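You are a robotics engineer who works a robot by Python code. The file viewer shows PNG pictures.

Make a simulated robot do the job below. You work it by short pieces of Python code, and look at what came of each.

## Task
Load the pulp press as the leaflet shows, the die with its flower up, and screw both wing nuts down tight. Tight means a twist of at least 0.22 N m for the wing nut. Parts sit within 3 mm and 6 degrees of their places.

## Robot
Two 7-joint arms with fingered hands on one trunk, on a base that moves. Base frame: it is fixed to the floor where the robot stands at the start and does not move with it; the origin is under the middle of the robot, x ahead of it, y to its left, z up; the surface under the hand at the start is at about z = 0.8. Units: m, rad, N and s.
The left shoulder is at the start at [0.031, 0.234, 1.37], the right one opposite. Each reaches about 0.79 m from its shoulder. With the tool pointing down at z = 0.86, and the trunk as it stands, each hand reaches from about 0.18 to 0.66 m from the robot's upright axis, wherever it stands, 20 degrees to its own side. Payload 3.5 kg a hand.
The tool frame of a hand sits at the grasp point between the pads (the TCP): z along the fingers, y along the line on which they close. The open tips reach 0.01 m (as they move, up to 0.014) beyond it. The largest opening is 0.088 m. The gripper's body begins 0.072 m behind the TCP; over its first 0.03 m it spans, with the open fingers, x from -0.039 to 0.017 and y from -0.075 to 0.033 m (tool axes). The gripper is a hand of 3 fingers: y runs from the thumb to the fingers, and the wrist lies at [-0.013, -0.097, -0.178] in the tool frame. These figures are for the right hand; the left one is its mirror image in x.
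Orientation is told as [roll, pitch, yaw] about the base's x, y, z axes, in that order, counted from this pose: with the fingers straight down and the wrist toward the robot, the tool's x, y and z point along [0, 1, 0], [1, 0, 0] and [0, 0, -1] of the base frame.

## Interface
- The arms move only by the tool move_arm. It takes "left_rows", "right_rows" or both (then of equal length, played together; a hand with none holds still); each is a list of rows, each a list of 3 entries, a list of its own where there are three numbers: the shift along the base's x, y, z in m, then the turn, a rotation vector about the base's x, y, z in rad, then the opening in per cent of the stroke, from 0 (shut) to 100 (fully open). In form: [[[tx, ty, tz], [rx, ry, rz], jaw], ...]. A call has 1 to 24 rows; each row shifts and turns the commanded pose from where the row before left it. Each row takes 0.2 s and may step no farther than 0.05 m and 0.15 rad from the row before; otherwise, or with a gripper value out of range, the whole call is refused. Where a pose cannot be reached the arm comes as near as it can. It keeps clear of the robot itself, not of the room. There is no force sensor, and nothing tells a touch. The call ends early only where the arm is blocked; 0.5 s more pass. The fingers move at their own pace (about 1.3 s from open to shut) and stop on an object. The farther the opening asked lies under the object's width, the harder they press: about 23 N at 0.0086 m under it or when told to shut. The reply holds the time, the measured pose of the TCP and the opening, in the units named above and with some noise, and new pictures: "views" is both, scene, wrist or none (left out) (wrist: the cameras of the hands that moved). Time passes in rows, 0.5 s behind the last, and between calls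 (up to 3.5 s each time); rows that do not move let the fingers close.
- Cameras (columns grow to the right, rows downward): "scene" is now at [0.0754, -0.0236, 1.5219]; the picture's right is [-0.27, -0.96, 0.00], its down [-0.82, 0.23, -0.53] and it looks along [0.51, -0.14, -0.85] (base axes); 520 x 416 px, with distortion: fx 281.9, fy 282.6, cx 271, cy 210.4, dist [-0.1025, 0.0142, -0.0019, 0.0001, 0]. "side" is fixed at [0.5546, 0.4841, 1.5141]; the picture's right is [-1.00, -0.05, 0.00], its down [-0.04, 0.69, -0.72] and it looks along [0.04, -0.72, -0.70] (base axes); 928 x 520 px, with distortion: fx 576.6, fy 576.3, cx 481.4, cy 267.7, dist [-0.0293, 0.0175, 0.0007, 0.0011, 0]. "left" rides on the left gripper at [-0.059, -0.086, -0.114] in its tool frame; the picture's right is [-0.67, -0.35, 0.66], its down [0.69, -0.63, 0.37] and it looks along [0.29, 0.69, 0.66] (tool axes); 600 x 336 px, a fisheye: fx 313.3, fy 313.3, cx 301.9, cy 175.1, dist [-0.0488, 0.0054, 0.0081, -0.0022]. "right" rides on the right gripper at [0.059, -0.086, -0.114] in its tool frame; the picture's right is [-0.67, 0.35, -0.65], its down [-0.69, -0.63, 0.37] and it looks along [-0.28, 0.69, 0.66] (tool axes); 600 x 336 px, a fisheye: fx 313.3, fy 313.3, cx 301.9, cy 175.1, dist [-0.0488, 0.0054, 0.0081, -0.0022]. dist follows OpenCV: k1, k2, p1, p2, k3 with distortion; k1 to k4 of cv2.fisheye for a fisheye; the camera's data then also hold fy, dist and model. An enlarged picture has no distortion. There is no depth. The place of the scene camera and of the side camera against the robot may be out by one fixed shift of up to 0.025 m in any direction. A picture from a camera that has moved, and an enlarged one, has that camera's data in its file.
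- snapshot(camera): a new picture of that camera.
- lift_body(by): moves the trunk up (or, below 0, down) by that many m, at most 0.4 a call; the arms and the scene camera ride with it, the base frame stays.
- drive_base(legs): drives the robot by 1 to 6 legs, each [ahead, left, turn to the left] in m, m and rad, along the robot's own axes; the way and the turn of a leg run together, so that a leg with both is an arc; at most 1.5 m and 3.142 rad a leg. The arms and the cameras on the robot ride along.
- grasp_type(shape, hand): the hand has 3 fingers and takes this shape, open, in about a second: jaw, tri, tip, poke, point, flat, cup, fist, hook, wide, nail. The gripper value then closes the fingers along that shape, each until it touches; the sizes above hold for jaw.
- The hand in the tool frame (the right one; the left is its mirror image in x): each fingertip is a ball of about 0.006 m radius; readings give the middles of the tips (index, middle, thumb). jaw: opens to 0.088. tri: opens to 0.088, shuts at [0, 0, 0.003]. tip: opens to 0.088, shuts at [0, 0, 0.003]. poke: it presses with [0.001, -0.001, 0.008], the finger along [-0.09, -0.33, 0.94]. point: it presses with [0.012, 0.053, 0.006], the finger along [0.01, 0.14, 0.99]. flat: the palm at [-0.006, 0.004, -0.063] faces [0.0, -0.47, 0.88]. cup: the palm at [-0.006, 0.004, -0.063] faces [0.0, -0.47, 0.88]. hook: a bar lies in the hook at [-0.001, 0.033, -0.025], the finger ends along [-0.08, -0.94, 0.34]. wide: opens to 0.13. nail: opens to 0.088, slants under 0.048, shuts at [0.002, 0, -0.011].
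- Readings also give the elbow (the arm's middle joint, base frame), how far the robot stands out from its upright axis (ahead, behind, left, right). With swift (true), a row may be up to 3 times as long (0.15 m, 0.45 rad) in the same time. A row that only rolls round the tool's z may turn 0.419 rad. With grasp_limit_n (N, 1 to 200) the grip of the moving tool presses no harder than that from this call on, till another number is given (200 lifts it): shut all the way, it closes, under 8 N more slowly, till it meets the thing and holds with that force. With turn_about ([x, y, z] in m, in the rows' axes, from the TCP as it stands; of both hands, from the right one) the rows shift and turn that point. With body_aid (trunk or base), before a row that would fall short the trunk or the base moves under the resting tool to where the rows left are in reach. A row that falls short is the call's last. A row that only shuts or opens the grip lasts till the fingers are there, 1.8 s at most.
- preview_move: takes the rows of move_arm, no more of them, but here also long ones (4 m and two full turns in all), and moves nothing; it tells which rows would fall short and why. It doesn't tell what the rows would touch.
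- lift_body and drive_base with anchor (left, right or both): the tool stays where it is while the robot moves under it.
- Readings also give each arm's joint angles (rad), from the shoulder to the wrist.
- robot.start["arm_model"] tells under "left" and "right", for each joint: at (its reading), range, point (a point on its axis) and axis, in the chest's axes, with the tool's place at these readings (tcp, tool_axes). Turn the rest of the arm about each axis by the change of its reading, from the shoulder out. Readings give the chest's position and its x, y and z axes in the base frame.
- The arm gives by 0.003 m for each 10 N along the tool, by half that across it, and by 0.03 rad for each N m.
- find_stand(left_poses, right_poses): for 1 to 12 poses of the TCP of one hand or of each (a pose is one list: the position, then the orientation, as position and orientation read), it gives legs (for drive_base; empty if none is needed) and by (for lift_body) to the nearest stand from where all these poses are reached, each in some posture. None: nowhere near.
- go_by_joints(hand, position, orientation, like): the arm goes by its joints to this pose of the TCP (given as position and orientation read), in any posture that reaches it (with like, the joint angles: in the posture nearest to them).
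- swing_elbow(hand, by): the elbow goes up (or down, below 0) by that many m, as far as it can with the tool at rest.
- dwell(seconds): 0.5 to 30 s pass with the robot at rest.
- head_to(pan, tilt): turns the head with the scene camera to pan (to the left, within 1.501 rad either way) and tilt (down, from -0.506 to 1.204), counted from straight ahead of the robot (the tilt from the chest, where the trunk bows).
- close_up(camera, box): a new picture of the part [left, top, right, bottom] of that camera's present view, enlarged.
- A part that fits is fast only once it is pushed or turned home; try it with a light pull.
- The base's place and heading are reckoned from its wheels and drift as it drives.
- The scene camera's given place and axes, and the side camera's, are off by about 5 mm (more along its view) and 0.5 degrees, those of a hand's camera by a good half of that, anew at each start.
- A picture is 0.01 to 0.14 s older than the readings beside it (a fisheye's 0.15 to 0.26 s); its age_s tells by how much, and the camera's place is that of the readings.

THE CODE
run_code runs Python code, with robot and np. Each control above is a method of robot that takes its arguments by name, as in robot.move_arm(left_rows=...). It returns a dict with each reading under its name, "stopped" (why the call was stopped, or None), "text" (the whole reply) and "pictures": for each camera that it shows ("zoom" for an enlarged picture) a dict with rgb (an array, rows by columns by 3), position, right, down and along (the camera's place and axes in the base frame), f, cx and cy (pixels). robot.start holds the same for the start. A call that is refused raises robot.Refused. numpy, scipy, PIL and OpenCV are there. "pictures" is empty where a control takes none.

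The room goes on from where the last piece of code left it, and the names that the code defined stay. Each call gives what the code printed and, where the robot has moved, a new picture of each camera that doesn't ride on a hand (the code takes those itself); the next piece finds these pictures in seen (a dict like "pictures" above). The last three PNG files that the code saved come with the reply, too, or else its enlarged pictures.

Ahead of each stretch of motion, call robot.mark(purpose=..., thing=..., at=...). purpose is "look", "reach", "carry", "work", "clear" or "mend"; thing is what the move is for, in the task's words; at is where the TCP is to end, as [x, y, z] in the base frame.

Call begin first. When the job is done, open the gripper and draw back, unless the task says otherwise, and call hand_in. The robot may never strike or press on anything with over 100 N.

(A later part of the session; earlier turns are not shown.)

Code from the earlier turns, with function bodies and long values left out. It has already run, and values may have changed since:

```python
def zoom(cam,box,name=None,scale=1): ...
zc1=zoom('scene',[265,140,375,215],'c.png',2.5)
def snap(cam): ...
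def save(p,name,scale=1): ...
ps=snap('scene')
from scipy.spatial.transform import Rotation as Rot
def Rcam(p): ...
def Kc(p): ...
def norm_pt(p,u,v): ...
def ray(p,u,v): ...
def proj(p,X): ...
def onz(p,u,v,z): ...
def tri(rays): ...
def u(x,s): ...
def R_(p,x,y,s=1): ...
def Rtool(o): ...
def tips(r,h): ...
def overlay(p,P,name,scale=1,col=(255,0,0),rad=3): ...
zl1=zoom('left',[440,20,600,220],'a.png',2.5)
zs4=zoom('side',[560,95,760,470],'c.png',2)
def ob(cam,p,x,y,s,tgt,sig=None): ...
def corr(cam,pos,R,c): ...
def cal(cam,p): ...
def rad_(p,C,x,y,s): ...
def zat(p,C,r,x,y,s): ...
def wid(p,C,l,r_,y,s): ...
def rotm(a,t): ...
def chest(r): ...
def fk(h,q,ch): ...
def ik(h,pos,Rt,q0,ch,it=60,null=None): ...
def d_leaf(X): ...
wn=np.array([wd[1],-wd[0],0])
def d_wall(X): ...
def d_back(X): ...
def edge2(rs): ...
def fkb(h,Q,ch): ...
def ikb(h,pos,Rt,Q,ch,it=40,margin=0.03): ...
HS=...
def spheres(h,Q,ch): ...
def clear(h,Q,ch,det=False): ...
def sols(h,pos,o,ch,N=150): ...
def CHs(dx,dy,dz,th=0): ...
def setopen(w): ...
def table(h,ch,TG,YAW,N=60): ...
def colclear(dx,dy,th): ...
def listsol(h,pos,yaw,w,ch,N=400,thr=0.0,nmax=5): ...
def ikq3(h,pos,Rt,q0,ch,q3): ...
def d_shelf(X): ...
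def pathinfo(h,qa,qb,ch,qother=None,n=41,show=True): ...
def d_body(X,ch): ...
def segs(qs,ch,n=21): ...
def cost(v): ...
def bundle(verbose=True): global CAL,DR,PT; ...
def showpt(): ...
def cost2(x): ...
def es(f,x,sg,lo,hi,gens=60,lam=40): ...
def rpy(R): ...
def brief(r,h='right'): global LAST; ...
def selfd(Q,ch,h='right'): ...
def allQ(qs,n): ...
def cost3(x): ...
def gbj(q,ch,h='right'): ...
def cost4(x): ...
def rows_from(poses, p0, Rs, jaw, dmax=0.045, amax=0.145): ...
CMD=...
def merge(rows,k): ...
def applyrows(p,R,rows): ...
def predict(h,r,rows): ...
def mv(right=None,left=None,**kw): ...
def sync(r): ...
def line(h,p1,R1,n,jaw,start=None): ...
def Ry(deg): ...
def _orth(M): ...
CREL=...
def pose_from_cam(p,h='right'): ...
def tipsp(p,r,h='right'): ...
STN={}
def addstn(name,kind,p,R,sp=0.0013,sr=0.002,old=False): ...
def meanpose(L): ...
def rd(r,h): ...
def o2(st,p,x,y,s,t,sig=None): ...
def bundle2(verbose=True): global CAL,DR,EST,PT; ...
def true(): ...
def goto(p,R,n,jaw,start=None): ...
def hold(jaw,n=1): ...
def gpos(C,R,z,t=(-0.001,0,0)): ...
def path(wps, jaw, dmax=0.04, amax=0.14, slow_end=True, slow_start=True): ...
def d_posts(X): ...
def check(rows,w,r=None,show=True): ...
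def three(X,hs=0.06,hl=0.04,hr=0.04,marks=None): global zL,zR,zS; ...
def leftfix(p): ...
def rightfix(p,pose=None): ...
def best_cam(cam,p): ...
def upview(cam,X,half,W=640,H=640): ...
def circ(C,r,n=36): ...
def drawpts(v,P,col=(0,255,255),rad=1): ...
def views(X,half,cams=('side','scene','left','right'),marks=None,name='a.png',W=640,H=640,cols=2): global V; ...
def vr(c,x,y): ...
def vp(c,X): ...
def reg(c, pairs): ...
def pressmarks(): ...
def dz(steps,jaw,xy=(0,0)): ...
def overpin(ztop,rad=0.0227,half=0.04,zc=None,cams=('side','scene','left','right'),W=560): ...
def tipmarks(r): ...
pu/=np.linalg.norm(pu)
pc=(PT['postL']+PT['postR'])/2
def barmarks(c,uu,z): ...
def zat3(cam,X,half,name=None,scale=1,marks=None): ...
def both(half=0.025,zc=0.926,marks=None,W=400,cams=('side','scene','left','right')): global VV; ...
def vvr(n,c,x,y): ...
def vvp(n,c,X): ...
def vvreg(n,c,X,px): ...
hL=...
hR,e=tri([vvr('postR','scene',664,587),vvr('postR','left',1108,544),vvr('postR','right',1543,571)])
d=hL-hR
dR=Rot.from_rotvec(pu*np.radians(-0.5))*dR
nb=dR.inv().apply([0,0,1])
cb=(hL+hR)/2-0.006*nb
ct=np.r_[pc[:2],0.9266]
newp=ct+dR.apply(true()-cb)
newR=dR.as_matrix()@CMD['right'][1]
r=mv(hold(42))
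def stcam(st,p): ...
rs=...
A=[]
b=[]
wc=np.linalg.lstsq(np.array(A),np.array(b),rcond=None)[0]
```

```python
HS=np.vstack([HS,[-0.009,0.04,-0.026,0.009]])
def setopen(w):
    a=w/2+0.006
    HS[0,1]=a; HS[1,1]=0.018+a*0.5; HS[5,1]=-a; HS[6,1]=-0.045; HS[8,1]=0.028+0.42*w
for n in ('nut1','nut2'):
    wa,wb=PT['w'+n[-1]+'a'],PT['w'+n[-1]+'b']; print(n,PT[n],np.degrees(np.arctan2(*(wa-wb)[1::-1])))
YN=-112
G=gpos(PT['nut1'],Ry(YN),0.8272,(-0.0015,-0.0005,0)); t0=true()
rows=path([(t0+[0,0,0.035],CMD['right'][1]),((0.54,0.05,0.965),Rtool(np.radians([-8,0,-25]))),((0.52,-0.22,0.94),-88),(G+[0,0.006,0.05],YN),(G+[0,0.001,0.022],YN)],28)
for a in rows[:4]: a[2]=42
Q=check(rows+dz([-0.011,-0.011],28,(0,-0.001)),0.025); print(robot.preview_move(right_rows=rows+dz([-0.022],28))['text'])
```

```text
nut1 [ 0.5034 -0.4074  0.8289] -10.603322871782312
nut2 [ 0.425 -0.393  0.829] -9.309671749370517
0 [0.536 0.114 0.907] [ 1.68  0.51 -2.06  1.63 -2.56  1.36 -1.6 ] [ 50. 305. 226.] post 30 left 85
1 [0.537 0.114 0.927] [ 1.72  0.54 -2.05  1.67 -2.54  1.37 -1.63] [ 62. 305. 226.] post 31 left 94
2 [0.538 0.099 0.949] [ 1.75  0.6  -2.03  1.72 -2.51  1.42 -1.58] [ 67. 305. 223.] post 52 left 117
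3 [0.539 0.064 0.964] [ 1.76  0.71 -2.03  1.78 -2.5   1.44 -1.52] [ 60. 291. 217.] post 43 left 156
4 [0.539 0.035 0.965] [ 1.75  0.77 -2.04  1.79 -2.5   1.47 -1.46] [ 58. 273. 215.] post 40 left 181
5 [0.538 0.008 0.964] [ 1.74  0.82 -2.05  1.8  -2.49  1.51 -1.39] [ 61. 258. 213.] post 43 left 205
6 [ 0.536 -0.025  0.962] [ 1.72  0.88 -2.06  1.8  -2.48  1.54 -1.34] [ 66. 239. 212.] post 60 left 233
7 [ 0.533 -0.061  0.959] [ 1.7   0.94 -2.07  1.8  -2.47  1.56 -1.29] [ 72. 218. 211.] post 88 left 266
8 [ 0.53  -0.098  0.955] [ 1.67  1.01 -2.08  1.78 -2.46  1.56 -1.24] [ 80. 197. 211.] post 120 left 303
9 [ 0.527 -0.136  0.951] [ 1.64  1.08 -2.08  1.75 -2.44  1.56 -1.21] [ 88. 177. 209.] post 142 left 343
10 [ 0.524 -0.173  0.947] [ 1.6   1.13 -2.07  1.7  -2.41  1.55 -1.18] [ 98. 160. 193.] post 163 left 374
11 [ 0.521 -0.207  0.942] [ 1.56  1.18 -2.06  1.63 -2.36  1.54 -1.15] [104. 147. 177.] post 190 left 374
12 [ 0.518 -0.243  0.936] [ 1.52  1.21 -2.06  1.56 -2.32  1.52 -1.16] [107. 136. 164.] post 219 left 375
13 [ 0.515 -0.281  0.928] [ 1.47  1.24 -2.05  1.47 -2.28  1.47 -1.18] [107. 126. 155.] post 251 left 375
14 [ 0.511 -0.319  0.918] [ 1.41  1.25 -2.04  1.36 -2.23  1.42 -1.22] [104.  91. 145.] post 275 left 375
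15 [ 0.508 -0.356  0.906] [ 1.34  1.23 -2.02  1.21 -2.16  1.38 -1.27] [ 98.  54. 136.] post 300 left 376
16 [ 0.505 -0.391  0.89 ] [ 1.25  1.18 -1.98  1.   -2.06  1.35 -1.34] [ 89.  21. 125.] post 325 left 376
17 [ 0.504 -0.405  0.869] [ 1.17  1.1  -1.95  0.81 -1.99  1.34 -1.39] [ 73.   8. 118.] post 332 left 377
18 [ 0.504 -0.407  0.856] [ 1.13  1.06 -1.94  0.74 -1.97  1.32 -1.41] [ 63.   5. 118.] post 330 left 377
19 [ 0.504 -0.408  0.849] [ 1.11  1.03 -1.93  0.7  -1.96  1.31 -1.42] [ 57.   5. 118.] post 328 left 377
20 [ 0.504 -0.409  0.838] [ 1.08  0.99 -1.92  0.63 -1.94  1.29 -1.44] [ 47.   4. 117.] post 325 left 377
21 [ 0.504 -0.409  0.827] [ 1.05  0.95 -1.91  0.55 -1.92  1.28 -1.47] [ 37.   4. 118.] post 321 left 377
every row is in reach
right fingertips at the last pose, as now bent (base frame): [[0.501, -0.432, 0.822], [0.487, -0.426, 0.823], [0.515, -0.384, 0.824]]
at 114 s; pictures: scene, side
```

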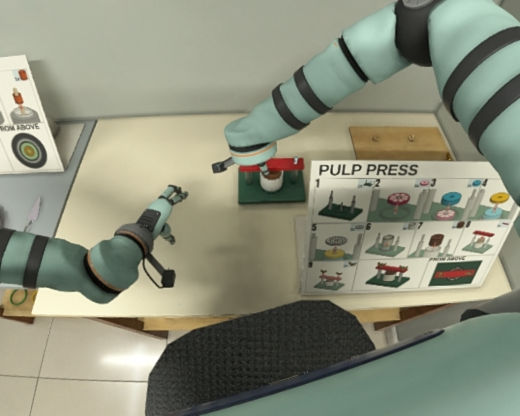

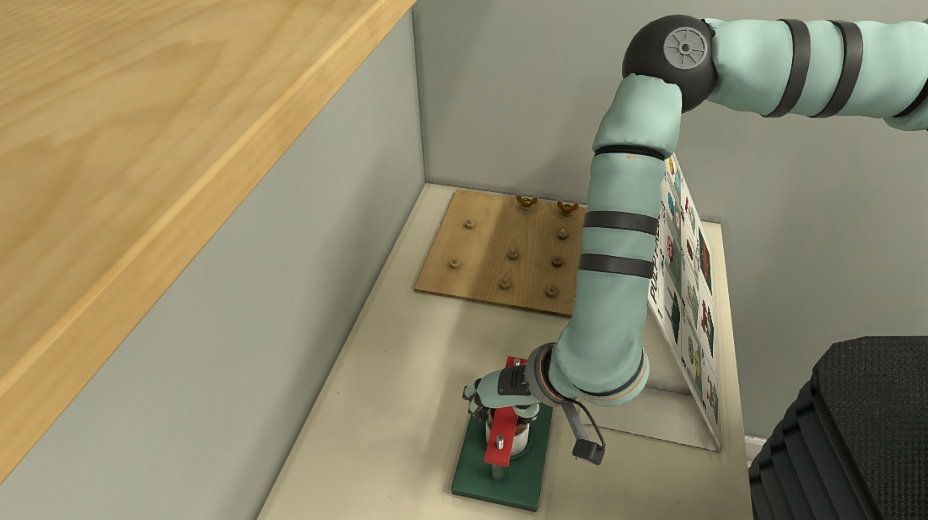

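```python
rows=path([(t0+[0,0,0.035],CMD['right'][1]),((0.54,0.05,0.965),Rtool(np.radians([-8,0,-25]))),((0.52,-0.22,0.94),-88),(G+[0,0.009,0.05],YN),(G+[0,0.003,0.024],YN)],28)
for a in rows[:4]: a[2]=42
robot.mark(purpose='reach',thing='wing nut',at=G.tolist())
r=mv(rows+hold(28)); print(r['right_fingertips'],true()); T=tipmarks(r)
views(PT['nut1']+[0,0,0.012],0.04,cams=('side','right'),marks=np.vstack([circ(PT['nut1'],0.0079,20),circ(PT['nut1'],0.0044,12),PT['w1a'],PT['w1b'],T]))
print(vp('side',T),vp('right',T),vp('side',PT['nut1']),vp('right',PT['nut1']))
```

```text
t 119.2 right [0.5048, -0.4059, 0.8509] rpy [  -0.1    0.  -112. ] w 0.0245 q [ 1.13  1.05 -1.96  0.74 -1.95  1.31 -1.39] elb [0.3065, -0.2353, 1.1977] clear [ 61.   7. 119.] chest z 1.2489 | stopped: None
right joints allow a turn about the tool's z of [0.175, -2.443]
[[0.005, 0.0184, 0.0031], [-0.0087, 0.0188, 0.003], [-0.0006, -0.0192, 0.003]] [ 0.5046 -0.4055  0.8512]
[[321.4743 193.1099]
 [425.4389 211.7735]
 [263.4025 370.495 ]] [[ 853.1054  219.2427]
 [ 942.4089  175.3601]
 [1067.5551  397.7806]] [319.5    396.0759] [959.5    378.5078]
at 119 s; pictures: scene, side, a.png
```

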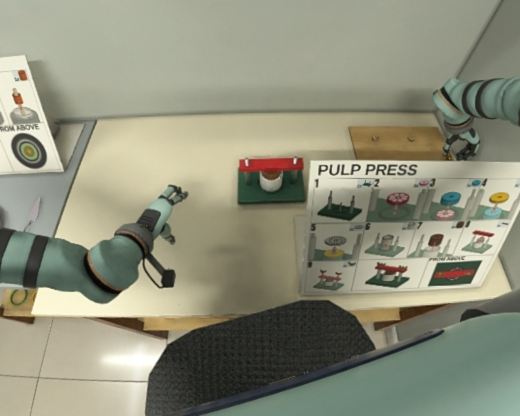

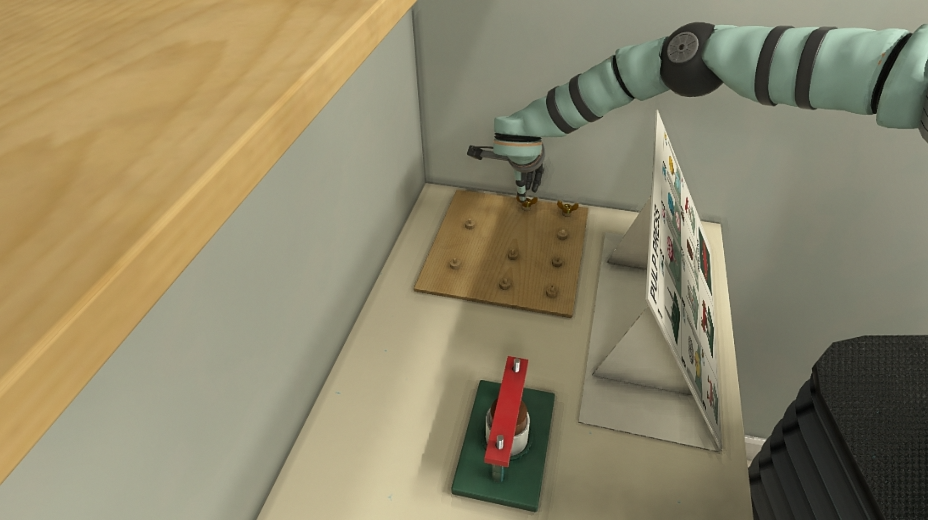

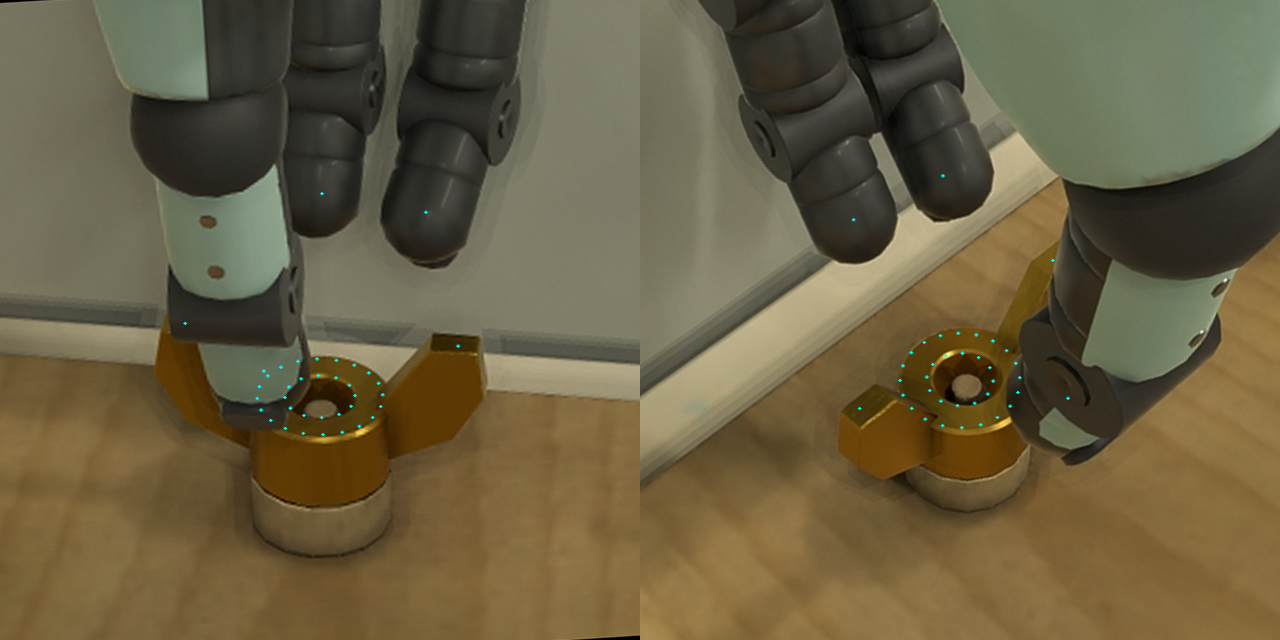

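```python
r=mv(dz([-0.008,-0.008,-0.005,-0.003],28,(-0.0004,-0.0018))+hold(28)+hold(0),grasp_limit_n=12); print(r['right_fingertips'],true()); T=tipmarks(r)
views(PT['nut1'],0.035,cams=('side','right'),marks=np.vstack([circ(PT['nut1'],0.0079,20),PT['w1a'],PT['w1b'],T]),W=560,H=560)
```

```text
t 121.3 right [0.5049, -0.407, 0.8259] rpy [  -0.1    0.  -112.1] w 0.0097 q [ 1.06  0.96 -1.92  0.57 -1.91  1.28 -1.45] elb [0.3102, -0.2157, 1.1667] clear [ 39.   6. 118.] chest z 1.2489 | stopped: None
right joints allow a turn about the tool's z of [0.0, -2.269]
[[0.0045, 0.0108, 0.0028], [-0.0108, 0.0103, 0.0035], [-0.0002, -0.0121, 0.003]] [ 0.5042 -0.4073  0.8272]
at 121 s; pictures: scene, side, a.png
```

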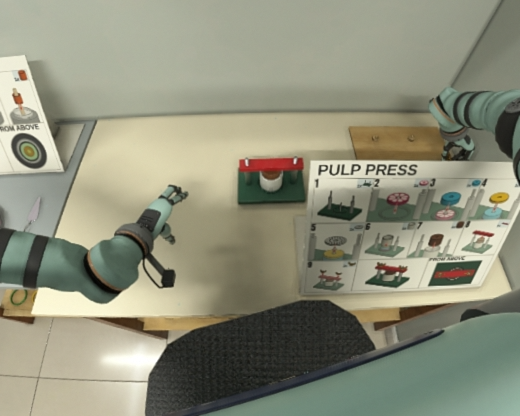

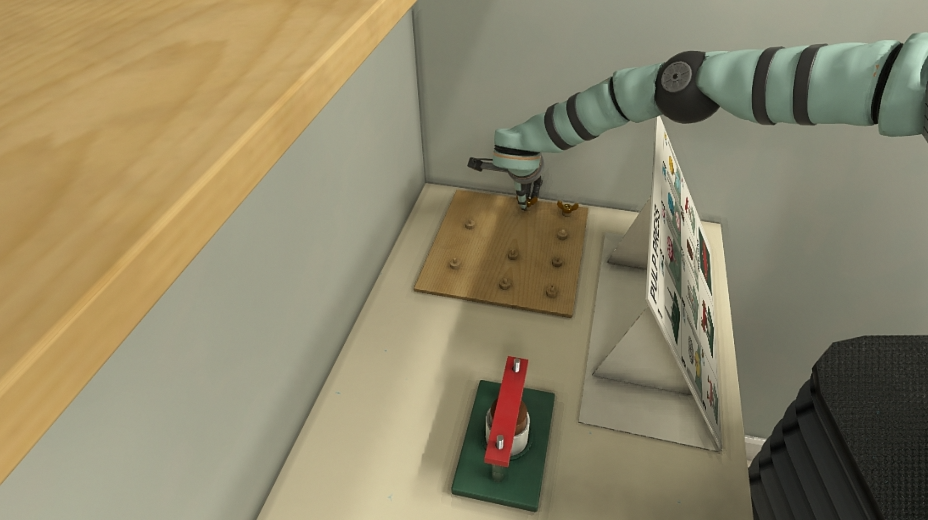

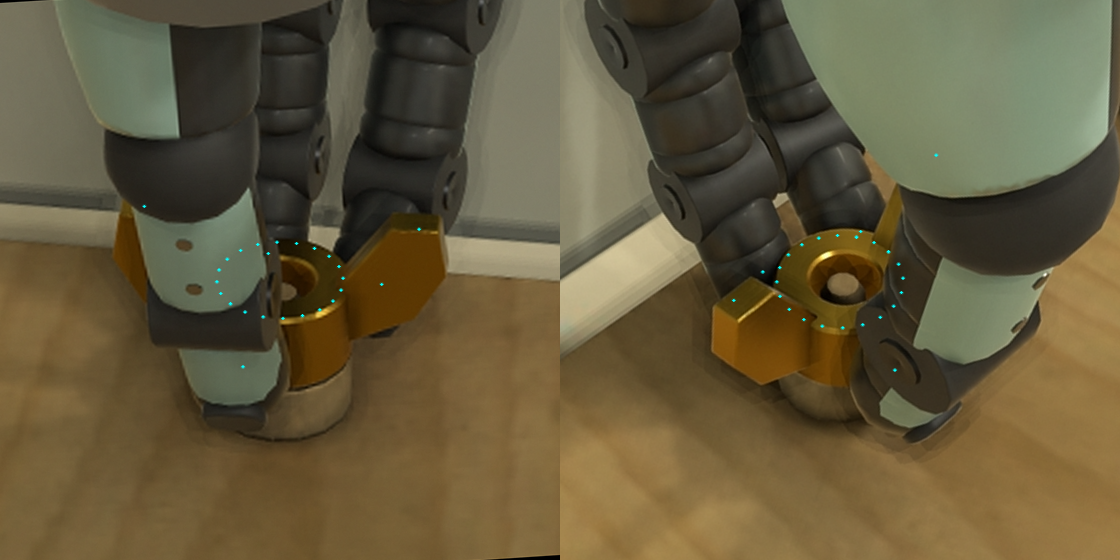

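```python
Y0=25
H=gpos(PT['postL'],Ry(Y0),0.931,(-0.0018,-0.0005,0)); t0=true()
rows=path([(t0+[0,0.0003,0.018],YN),(t0+[0.015,0.07,0.09],-100),((0.545,-0.12,0.965),-55),((0.55,0.08,0.968),2),(H+[0,0,0.02],Y0),(H,Y0)],0,amax=0.148)
Q=check(rows,0.012); print(selfd(Q,chest(r)).min()); print(robot.preview_move(right_rows=rows[:24])['text'])
```

```text
0 [ 0.504 -0.407  0.839] [ 1.09  1.   -1.94  0.65 -1.93  1.29 -1.42] [ 49.  11. 118.] post 325 left 377
1 [ 0.505 -0.403  0.858] [ 1.16  1.08 -1.97  0.81 -1.98  1.29 -1.37] [ 67.  15. 121.] post 326 left 377
2 [ 0.51  -0.381  0.885] [ 1.27  1.16 -2.01  1.02 -2.06  1.32 -1.32] [ 88.  36. 125.] post 315 left 376
3 [ 0.516 -0.352  0.91 ] [ 1.37  1.21 -2.05  1.19 -2.13  1.37 -1.28] [104.  65. 130.] post 299 left 375
4 [ 0.522 -0.321  0.925] [ 1.45  1.24 -2.07  1.34 -2.21  1.38 -1.26] [111.  96. 140.] post 281 left 375
5 [ 0.527 -0.286  0.937] [ 1.51  1.25 -2.09  1.47 -2.28  1.39 -1.25] [114. 124. 154.] post 254 left 375
6 [ 0.532 -0.248  0.947] [ 1.57  1.24 -2.1   1.58 -2.35  1.4  -1.25] [113. 130. 168.] post 222 left 374
7 [ 0.537 -0.21   0.955] [ 1.61  1.22 -2.1   1.66 -2.4   1.41 -1.26] [110. 139. 183.] post 196 left 374
8 [ 0.541 -0.172  0.962] [ 1.65  1.18 -2.1   1.73 -2.43  1.41 -1.26] [104. 151. 192.] post 174 left 374
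9 [ 0.544 -0.133  0.965] [ 1.68  1.13 -2.09  1.78 -2.47  1.41 -1.28] [ 95. 164. 193.] post 158 left 347
10 [ 0.546 -0.1    0.966] [ 1.69  1.1  -2.09  1.83 -2.51  1.38 -1.3 ] [ 85. 175. 195.] post 133 left 315
11 [ 0.547 -0.068  0.967] [ 1.7   1.06 -2.08  1.86 -2.55  1.34 -1.33] [ 77. 185. 197.] post 106 left 286
12 [ 0.548 -0.037  0.968] [ 1.71  1.02 -2.07  1.88 -2.58  1.29 -1.36] [ 71. 197. 200.] post 80 left 259
13 [ 0.548 -0.006  0.968] [ 1.72  0.98 -2.06  1.89 -2.6   1.24 -1.4 ] [ 66. 209. 203.] post 59 left 234
14 [0.549 0.024 0.969] [ 1.72  0.94 -2.04  1.89 -2.61  1.18 -1.45] [ 63. 220. 206.] post 47 left 213
15 [0.55  0.051 0.969] [ 1.72  0.91 -2.03  1.88 -2.61  1.11 -1.51] [ 61. 230. 208.] post 45 left 197
16 [0.55  0.076 0.969] [ 1.72  0.88 -2.02  1.86 -2.61  1.02 -1.58] [ 60. 238. 211.] post 52 left 185
17 [0.548 0.109 0.967] [ 1.72  0.82 -2.    1.83 -2.59  0.95 -1.64] [ 61. 255. 218.] post 54 left 165
18 [0.543 0.143 0.961] [ 1.71  0.76 -1.99  1.79 -2.58  0.87 -1.7 ] [ 61. 273. 229.] post 33 left 144
19 [0.54  0.157 0.951] [ 1.7   0.73 -1.99  1.76 -2.56  0.76 -1.78] [ 58. 278. 236.] post 23 left 139
20 [0.54  0.157 0.938] [ 1.66  0.72 -1.99  1.74 -2.59  0.75 -1.76] [ 50. 280. 236.] post 11 left 133
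21 [0.54  0.157 0.932] [ 1.65  0.71 -1.99  1.73 -2.61  0.75 -1.75] [ 47. 281. 236.] post 5 left 130
0.09238859487250013
every row is in reach
right fingertips at the last pose, as now bent (base frame): [[0.549, 0.166, 0.927], [0.555, 0.152, 0.926], [0.53, 0.151, 0.927]]
at 121 s; pictures: scene, side
```

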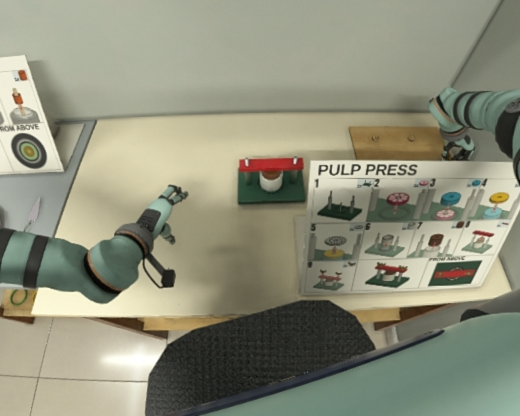

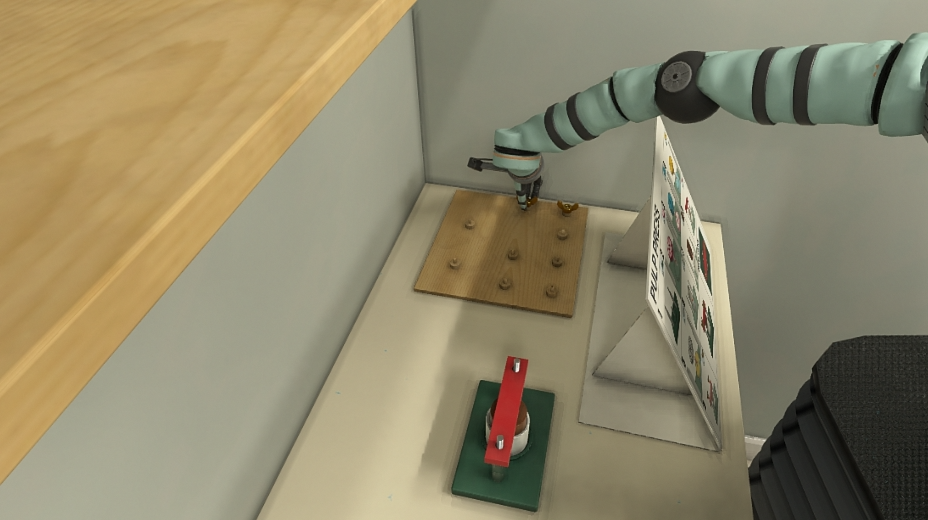

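```python
robot.mark(purpose='carry',thing='wing nut',at=[0.541,0.156,0.924])
r=mv(rows+hold(0)); print(r['right_fingertips'],true())
def nutmarks(C,zb): 
    C=np.r_[C[:2],zb]; return np.vstack([circ(C,0.0088,20),circ(C+[0,0,0.0105],0.0079,20),circ(C+[0,0,0.0105],0.0044,12)])
views(np.r_[PT['postL'][:2],0.921],0.028,marks=np.vstack([nutmarks(PT['postL'],0.9223),circ(PT['postL'],0.003,12)]))
```

```text
t 126.7 right [0.5402, 0.1566, 0.9298] rpy [ 0.2  0.2 24.8] w 0.0082 q [ 1.63  0.72 -1.97  1.74 -2.62  0.77 -1.77] elb [0.3797, -0.1087, 1.2895] clear [ 46. 279. 238.] chest z 1.2489 | stopped: None
right joints allow a turn about the tool's z of [2.618, -2.269]
[[0.0055, 0.0114, 0.0023], [-0.0093, 0.0096, 0.0041], [0.0005, -0.011, 0.0031]] [0.5405 0.1569 0.931 ]
at 127 s; pictures: scene, side, a.png
```

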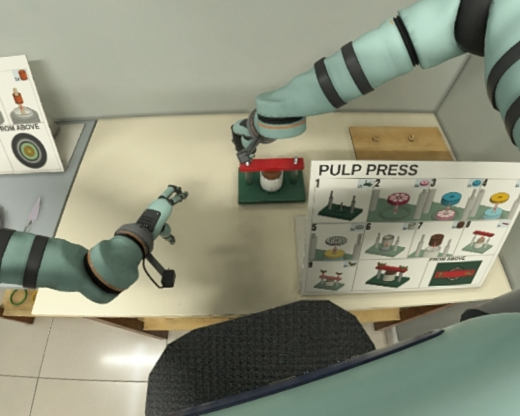

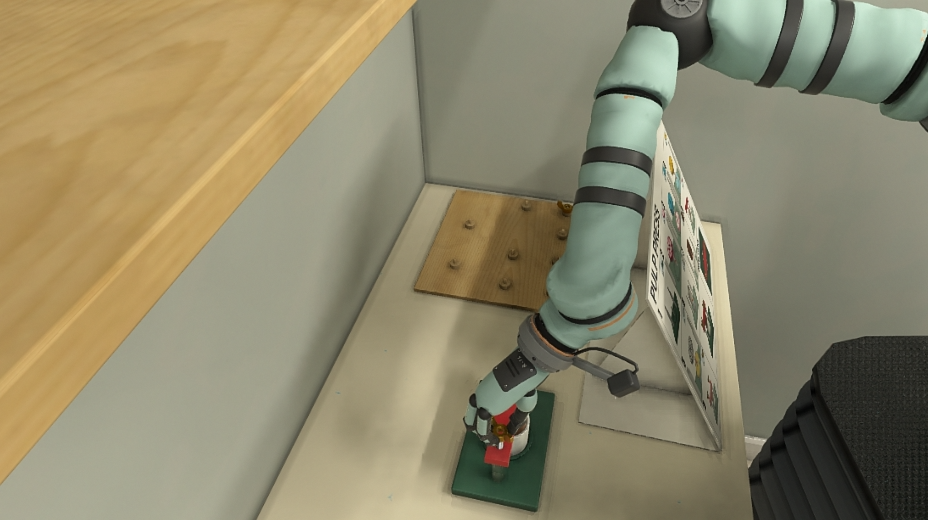

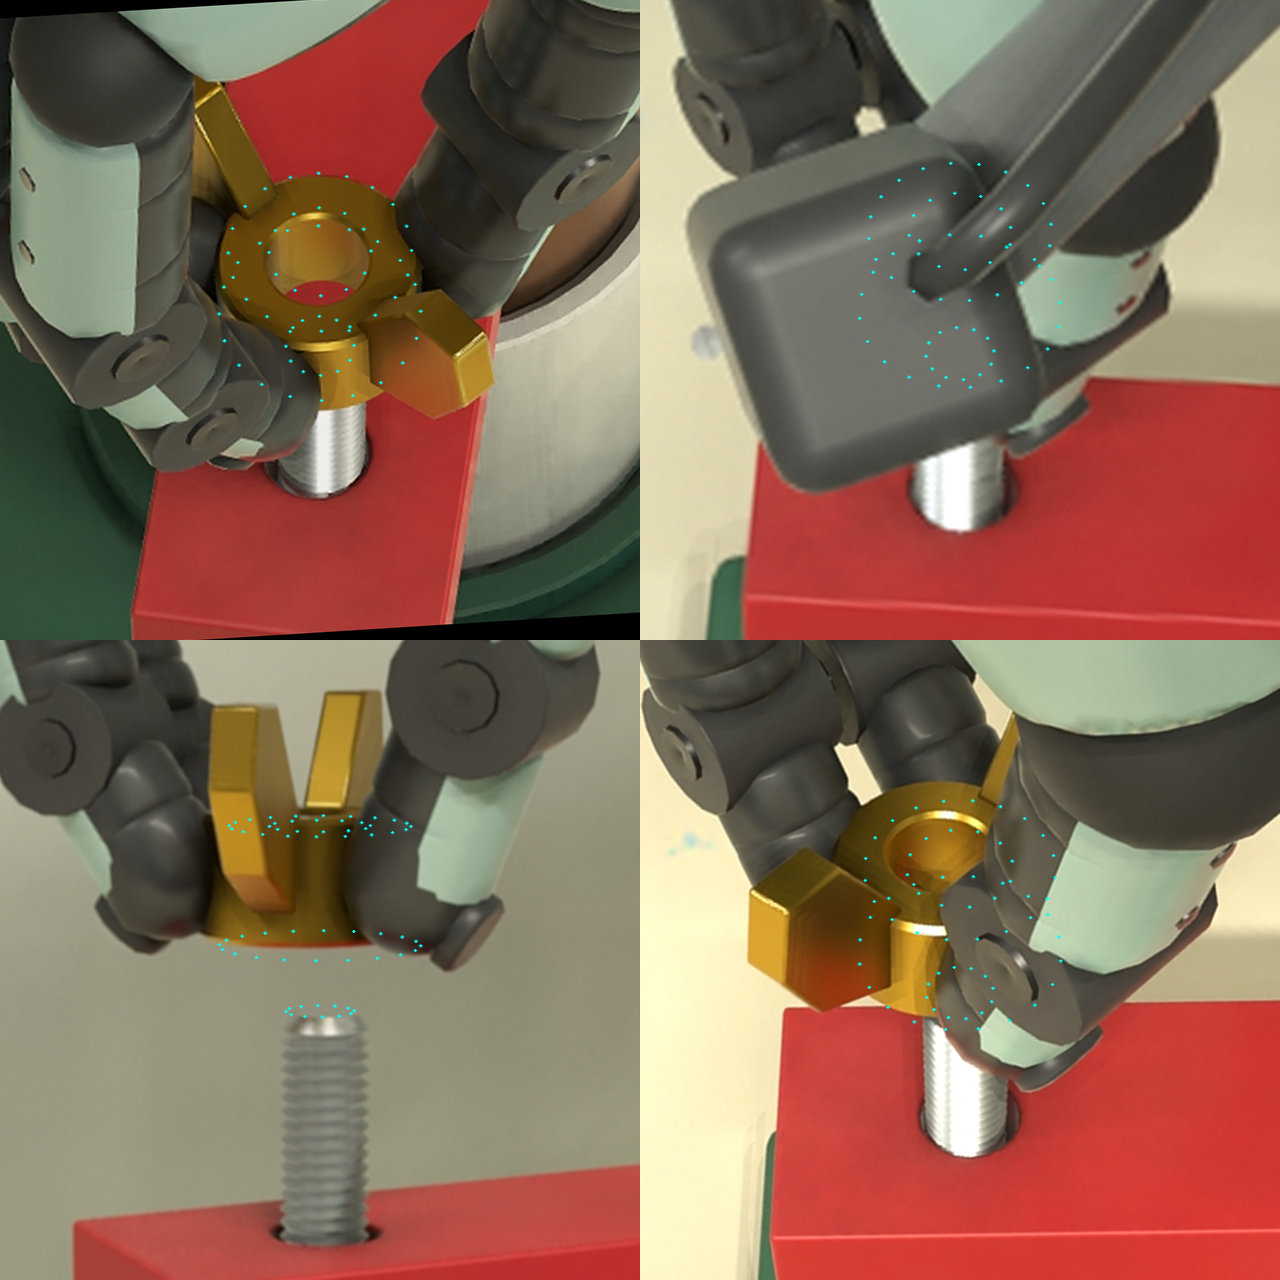

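```python
hb=np.r_[PT['postL'][:2],0.8966]
print(reg('left',[(PT['postL'],(325.5,1017))]),reg('side',[(hb+[0,0,0],(321.5,vp('side',hb)[1]))]),reg('right',[(hb,(965,1122))]),vp('left',hb),vp('side',hb))
n0,e=tri([vr('side',318,259),vr('left',301,818),vr('right',940,853)]); print('bore top',n0,e,n0-PT['postL'])
wa,e=tri([vr('side',453,322),vr('left',237,708),vr('right',791,876)]); print(wa,e)
wb,e=tri([vr('side',203,88),vr('left',352,693)]); print(wb,e)
d=wa-wb; print('wing mid',(wa+wb)/2-PT['postL'],'tilt',np.degrees(np.arcsin(d[2]/np.linalg.norm(d))),np.linalg.norm(d),'dir',np.degrees(np.arctan2(d[1],d[0])))
print('in tool',CMD['right'][1].T@(n0-true()))
```

```text
[6.     6.2865] [2. 0.] [5.5    1.3244] [ 325.5    1237.9022] [321.5    454.5242]
bore top [0.5413 0.157  0.9343] [0.0003 0.0003 0.0001] [0.0005 0.0019 0.0178]
[0.5305 0.1699 0.9453] [0.0006 0.0007 0.0003]
[0.5508 0.1453 0.9439] [0.0001 0.0001]
wing mid [-0.0001  0.0026  0.0281] tilt 2.600337567019867 0.03198115717704411 dir 129.59123641774787
in tool [-0.0003  0.0008 -0.0033]
at 127 s; pictures: none, as the robot has not moved
```

```python
ax=np.cross([0,0,1],d/np.linalg.norm(d)); ax/=np.linalg.norm(ax); dR=Rot.from_rotvec(ax*np.radians(3.0)); print(dR.apply(d))
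nc=n0+[0.0001,-0.0002,-0.005]   # middle of the bore
tgt=np.r_[PT['postL'][:2],nc[2]-0.004]
newp=tgt+dR.apply(true()-nc); newR=dR.as_matrix()@CMD['right'][1]; print(newp-true())
r=mv(goto(newp,newR,2,0)+dz([-0.002,-0.0015,-0.001,-0.001],0)+hold(0)); print(r['right_fingertips'],true())
views(np.r_[PT['postL'][:2],0.915],0.025,cams=('side','left','right'),marks=np.vstack([nutmarks(PT['postL'],0.9143)]),W=500,H=500,cols=3)
```

```text
[-0.0204  0.0246 -0.0002]
[-0.0007 -0.0017 -0.004 ]
t 128.2 right [0.5407, 0.1544, 0.9215] rpy [-2.8 -0.6 25. ] w 0.0083 q [ 1.62  0.69 -1.99  1.74 -2.7   0.83 -1.75] elb [0.3808, -0.0988, 1.285] clear [ 38. 285. 239.] chest z 1.2489 | stopped: None
right joints allow a turn about the tool's z of [2.618, -2.269]
[[0.0055, 0.0114, 0.0023], [-0.0093, 0.0096, 0.0041], [0.0005, -0.011, 0.0031]] [0.5398 0.1552 0.9215]
at 128 s; pictures: scene, side, a.png
```

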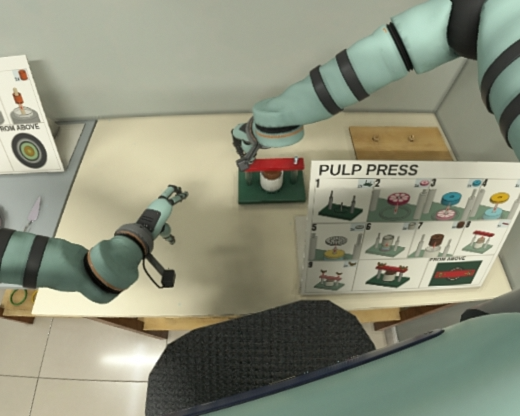

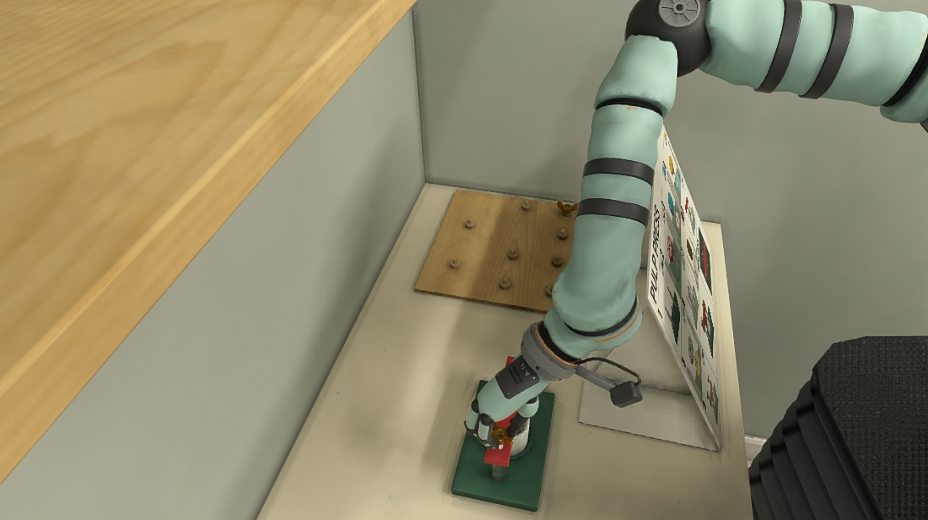

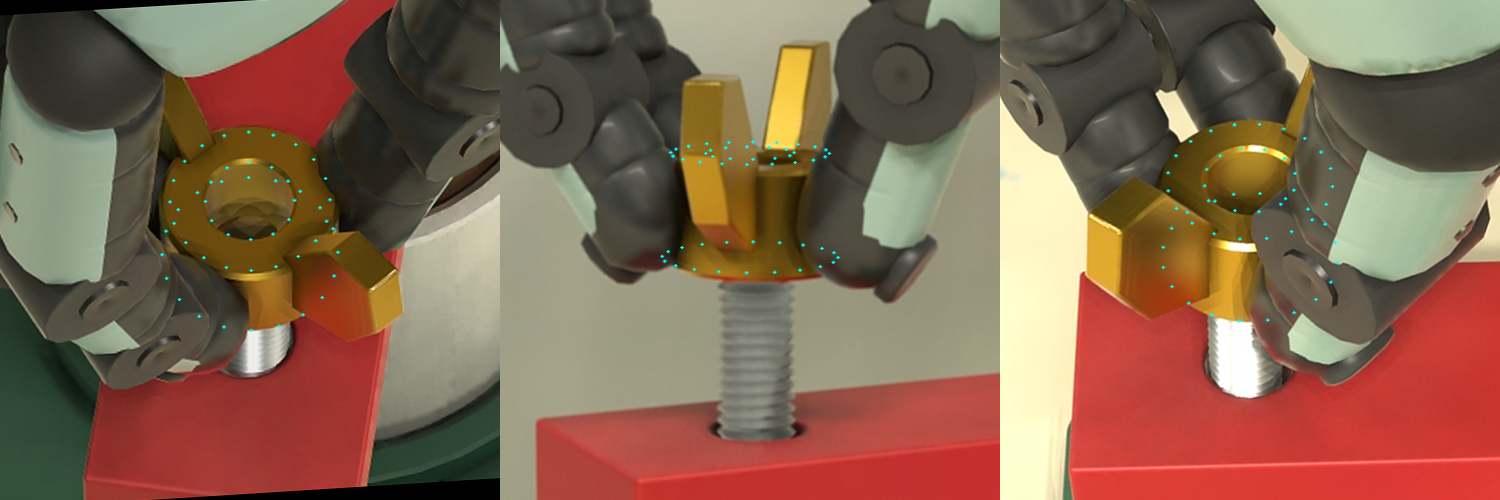

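```python
dw=d/np.linalg.norm(d); dw[2]=0; ty=CMD['right'][1][:,1]; ax=np.cross([0,0,1],ty); ax/=np.linalg.norm(ax); dR=Rot.from_rotvec(ax*np.radians(2.7))
piv=np.r_[PT['postL'][:2],0.916]
newp=piv+dR.apply(true()-piv)+[0,0,-0.001]; newR=dR.as_matrix()@CMD['right'][1]; print(newp-true())
robot.mark(purpose='work',thing='wing nut',at=[0.540,0.155,0.919])
r=mv(goto(newp,newR,1,0)+dz([-0.001],0)+hold(0)); print(r['right_fingertips'],true())
views(np.r_[PT['postL'][:2],0.915],0.025,cams=('side','left','right'),marks=np.vstack([nutmarks(PT['postL'],0.9121)]),W=500,H=500,cols=3)
```

```text
[ 0.0002  0.0001 -0.001 ]
t 129.0 right [0.5397, 0.1549, 0.9174] rpy [-2.6  1.9 25. ] w 0.0081 q [ 1.64  0.67 -2.    1.7  -2.59  0.79 -1.81] elb [0.3832, -0.0949, 1.2876] clear [ 45. 293. 237.] chest z 1.2489 | stopped: None
right joints allow a turn about the tool's z of [2.443, -2.094]
[[0.0055, 0.0114, 0.0023], [-0.0093, 0.0096, 0.0041], [0.0008, -0.0112, 0.0026]] [0.54   0.1553 0.9195]
at 129 s; pictures: scene, side, a.png
```

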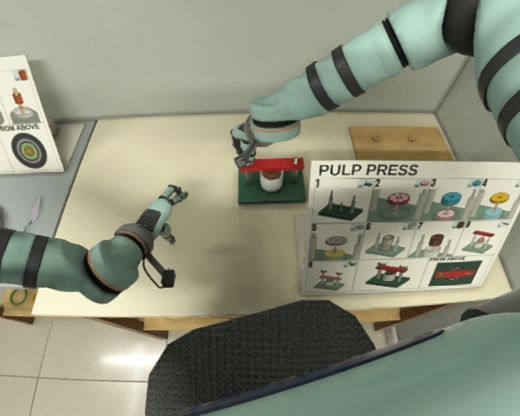

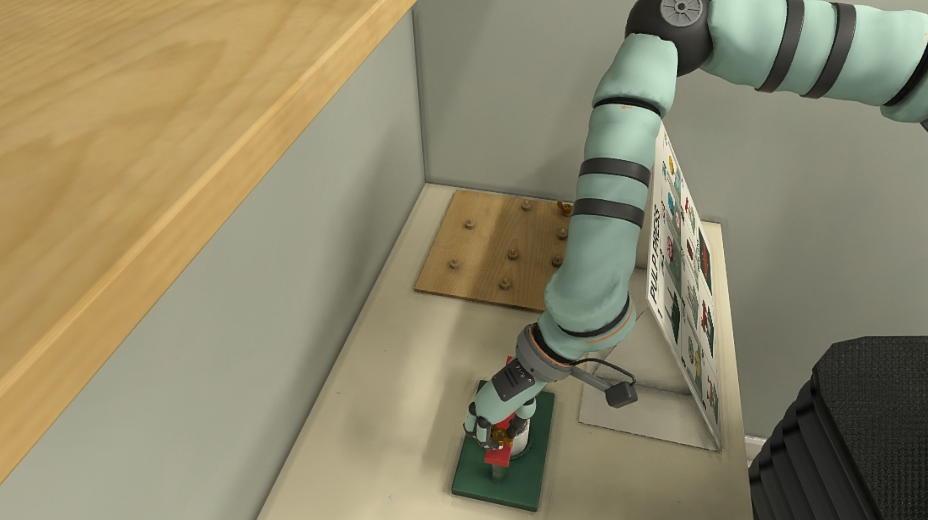

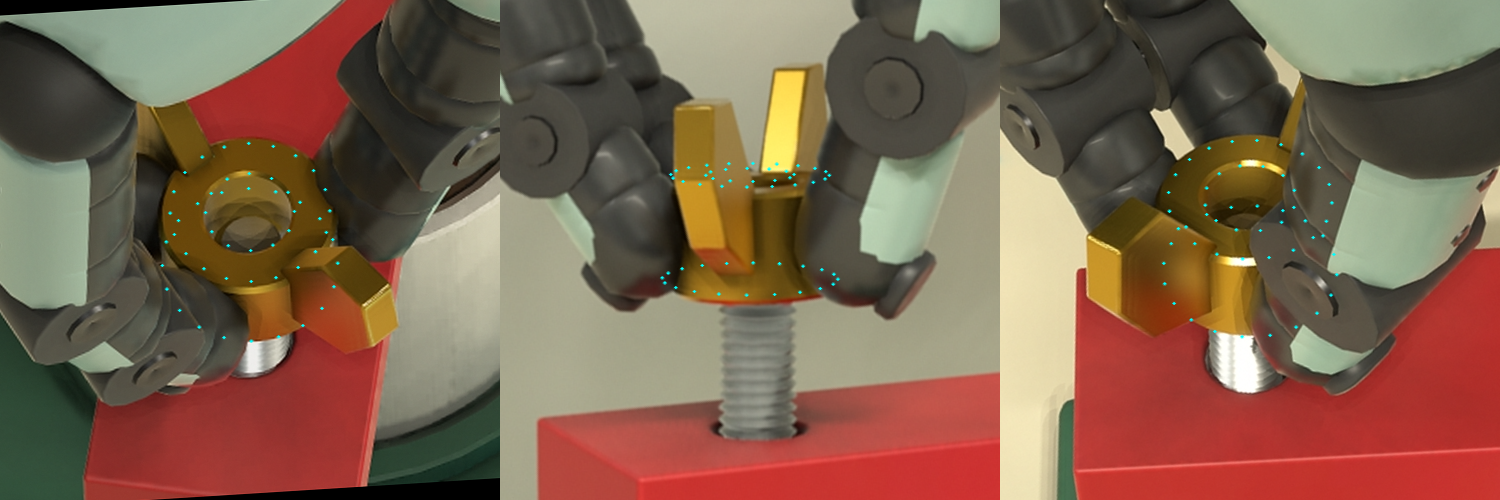

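```python
r=mv(dz([-0.0015,-0.0015],0,(-0.0003,-0.0003))+hold(0)); print(r['right_fingertips'],true())
views(np.r_[PT['postL'][:2],0.915],0.025,cams=('side','left','right'),marks=np.vstack([nutmarks(PT['postL'],0.9091)]),W=500,H=500,cols=3)
```

```text
t 129.7 right [0.5402, 0.1553, 0.9159] rpy [-2.6  1.9 25. ] w 0.0081 q [ 1.63  0.67 -2.    1.7  -2.6   0.79 -1.8 ] elb [0.3798, -0.0951, 1.285] clear [ 43. 293. 237.] chest z 1.2489 | stopped: None
right joints allow a turn about the tool's z of [2.443, -0.698]
[[0.0055, 0.0114, 0.0023], [-0.0093, 0.0096, 0.0041], [0.0008, -0.0112, 0.0026]] [0.5397 0.155  0.9165]
at 130 s; pictures: scene, side, a.png
```

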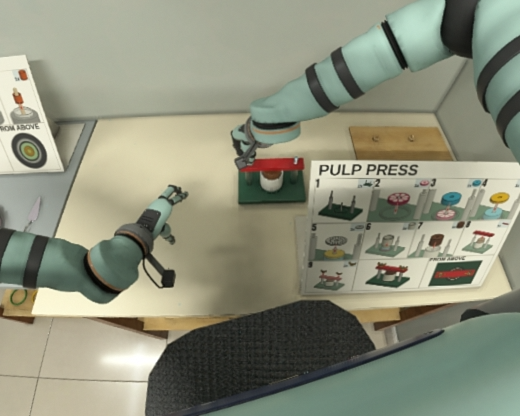

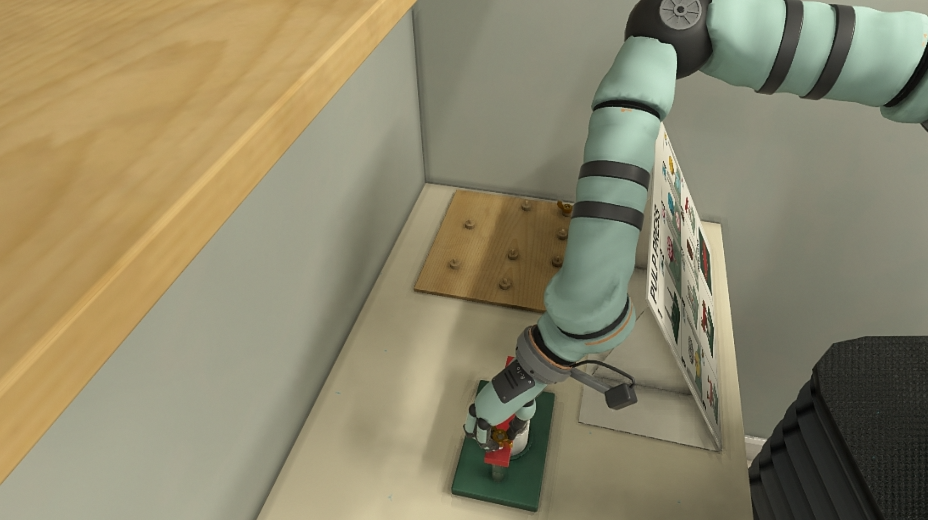

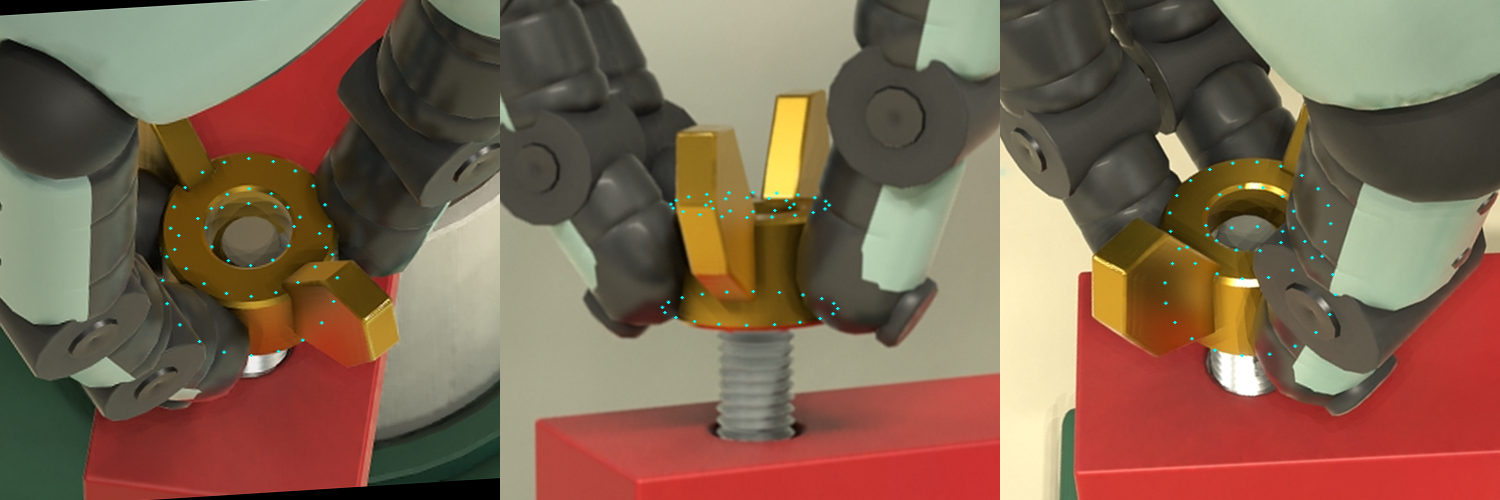

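```python
r=mv(dz([-0.002,-0.002],0)+hold(0)); print(r['right_fingertips'],true())
views(np.r_[PT['postL'][:2],0.910],0.025,cams=('side','left','right'),marks=np.vstack([nutmarks(PT['postL'],0.9051)]),W=500,H=500,cols=3)
```

```text
t 130.5 right [0.5404, 0.1548, 0.911] rpy [-2.6  1.9 25. ] w 0.0081 q [ 1.62  0.66 -2.    1.69 -2.6   0.79 -1.8 ] elb [0.3845, -0.0908, 1.2835] clear [ 41. 294. 237.] chest z 1.2489 | stopped: None
right joints allow a turn about the tool's z of [2.269, -0.698]
[[0.0055, 0.0114, 0.0023], [-0.0093, 0.0096, 0.0041], [0.0008, -0.0112, 0.0026]] [0.5397 0.155  0.9125]
at 131 s; pictures: scene, side, a.png
```

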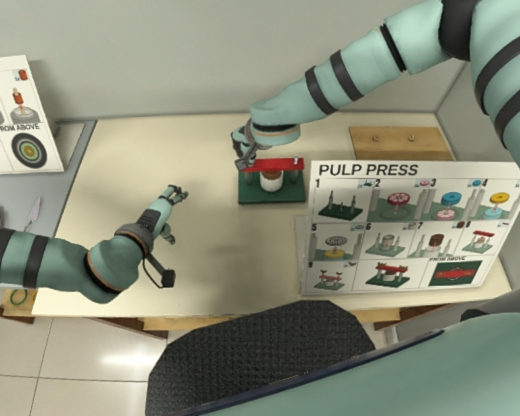

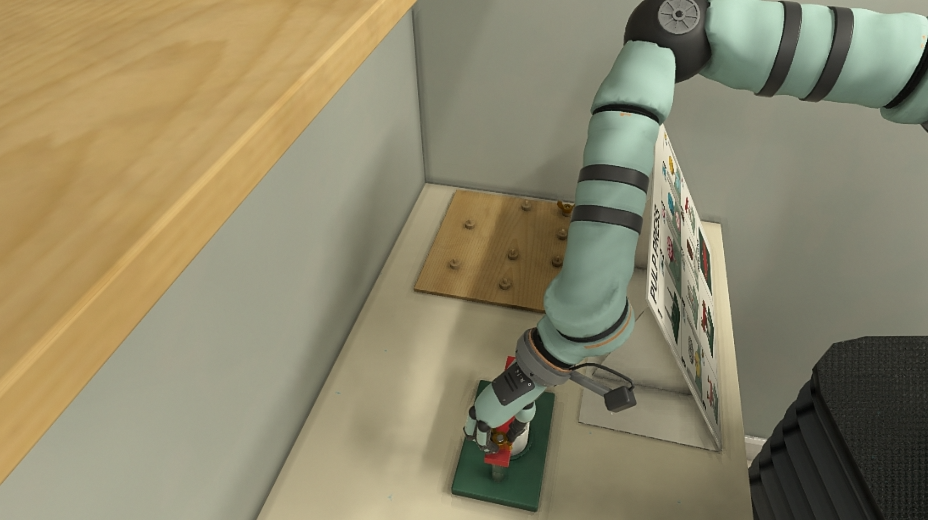

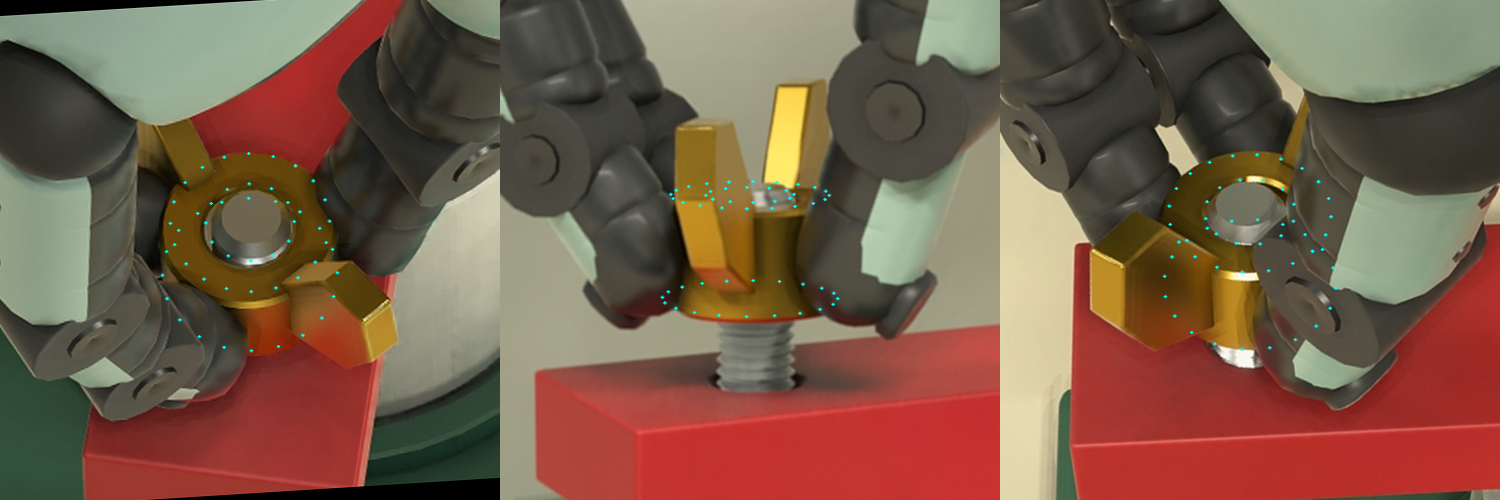

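```python
r=mv(dz([-0.0015,-0.0015],0)+hold(0)); print(r['right_fingertips'],true())
views(np.r_[PT['postL'][:2],0.910],0.025,cams=('side','left','right'),marks=np.vstack([nutmarks(PT['postL'],0.9021)]),W=500,H=500,cols=3)
```

```text
t 131.6 right [0.5397, 0.1566, 0.9082] rpy [-2.6  1.9 25. ] w 0.0085 q [ 1.62  0.66 -2.    1.68 -2.61  0.79 -1.79] elb [0.3862, -0.095, 1.282] clear [ 40. 294. 237.] chest z 1.2489 | stopped: None
right joints allow a turn about the tool's z of [2.269, -0.698]
[[0.0055, 0.0114, 0.0023], [-0.0093, 0.0096, 0.0041], [0.0008, -0.0112, 0.0026]] [0.5397 0.155  0.9095]
at 132 s; pictures: scene, side, a.png
```

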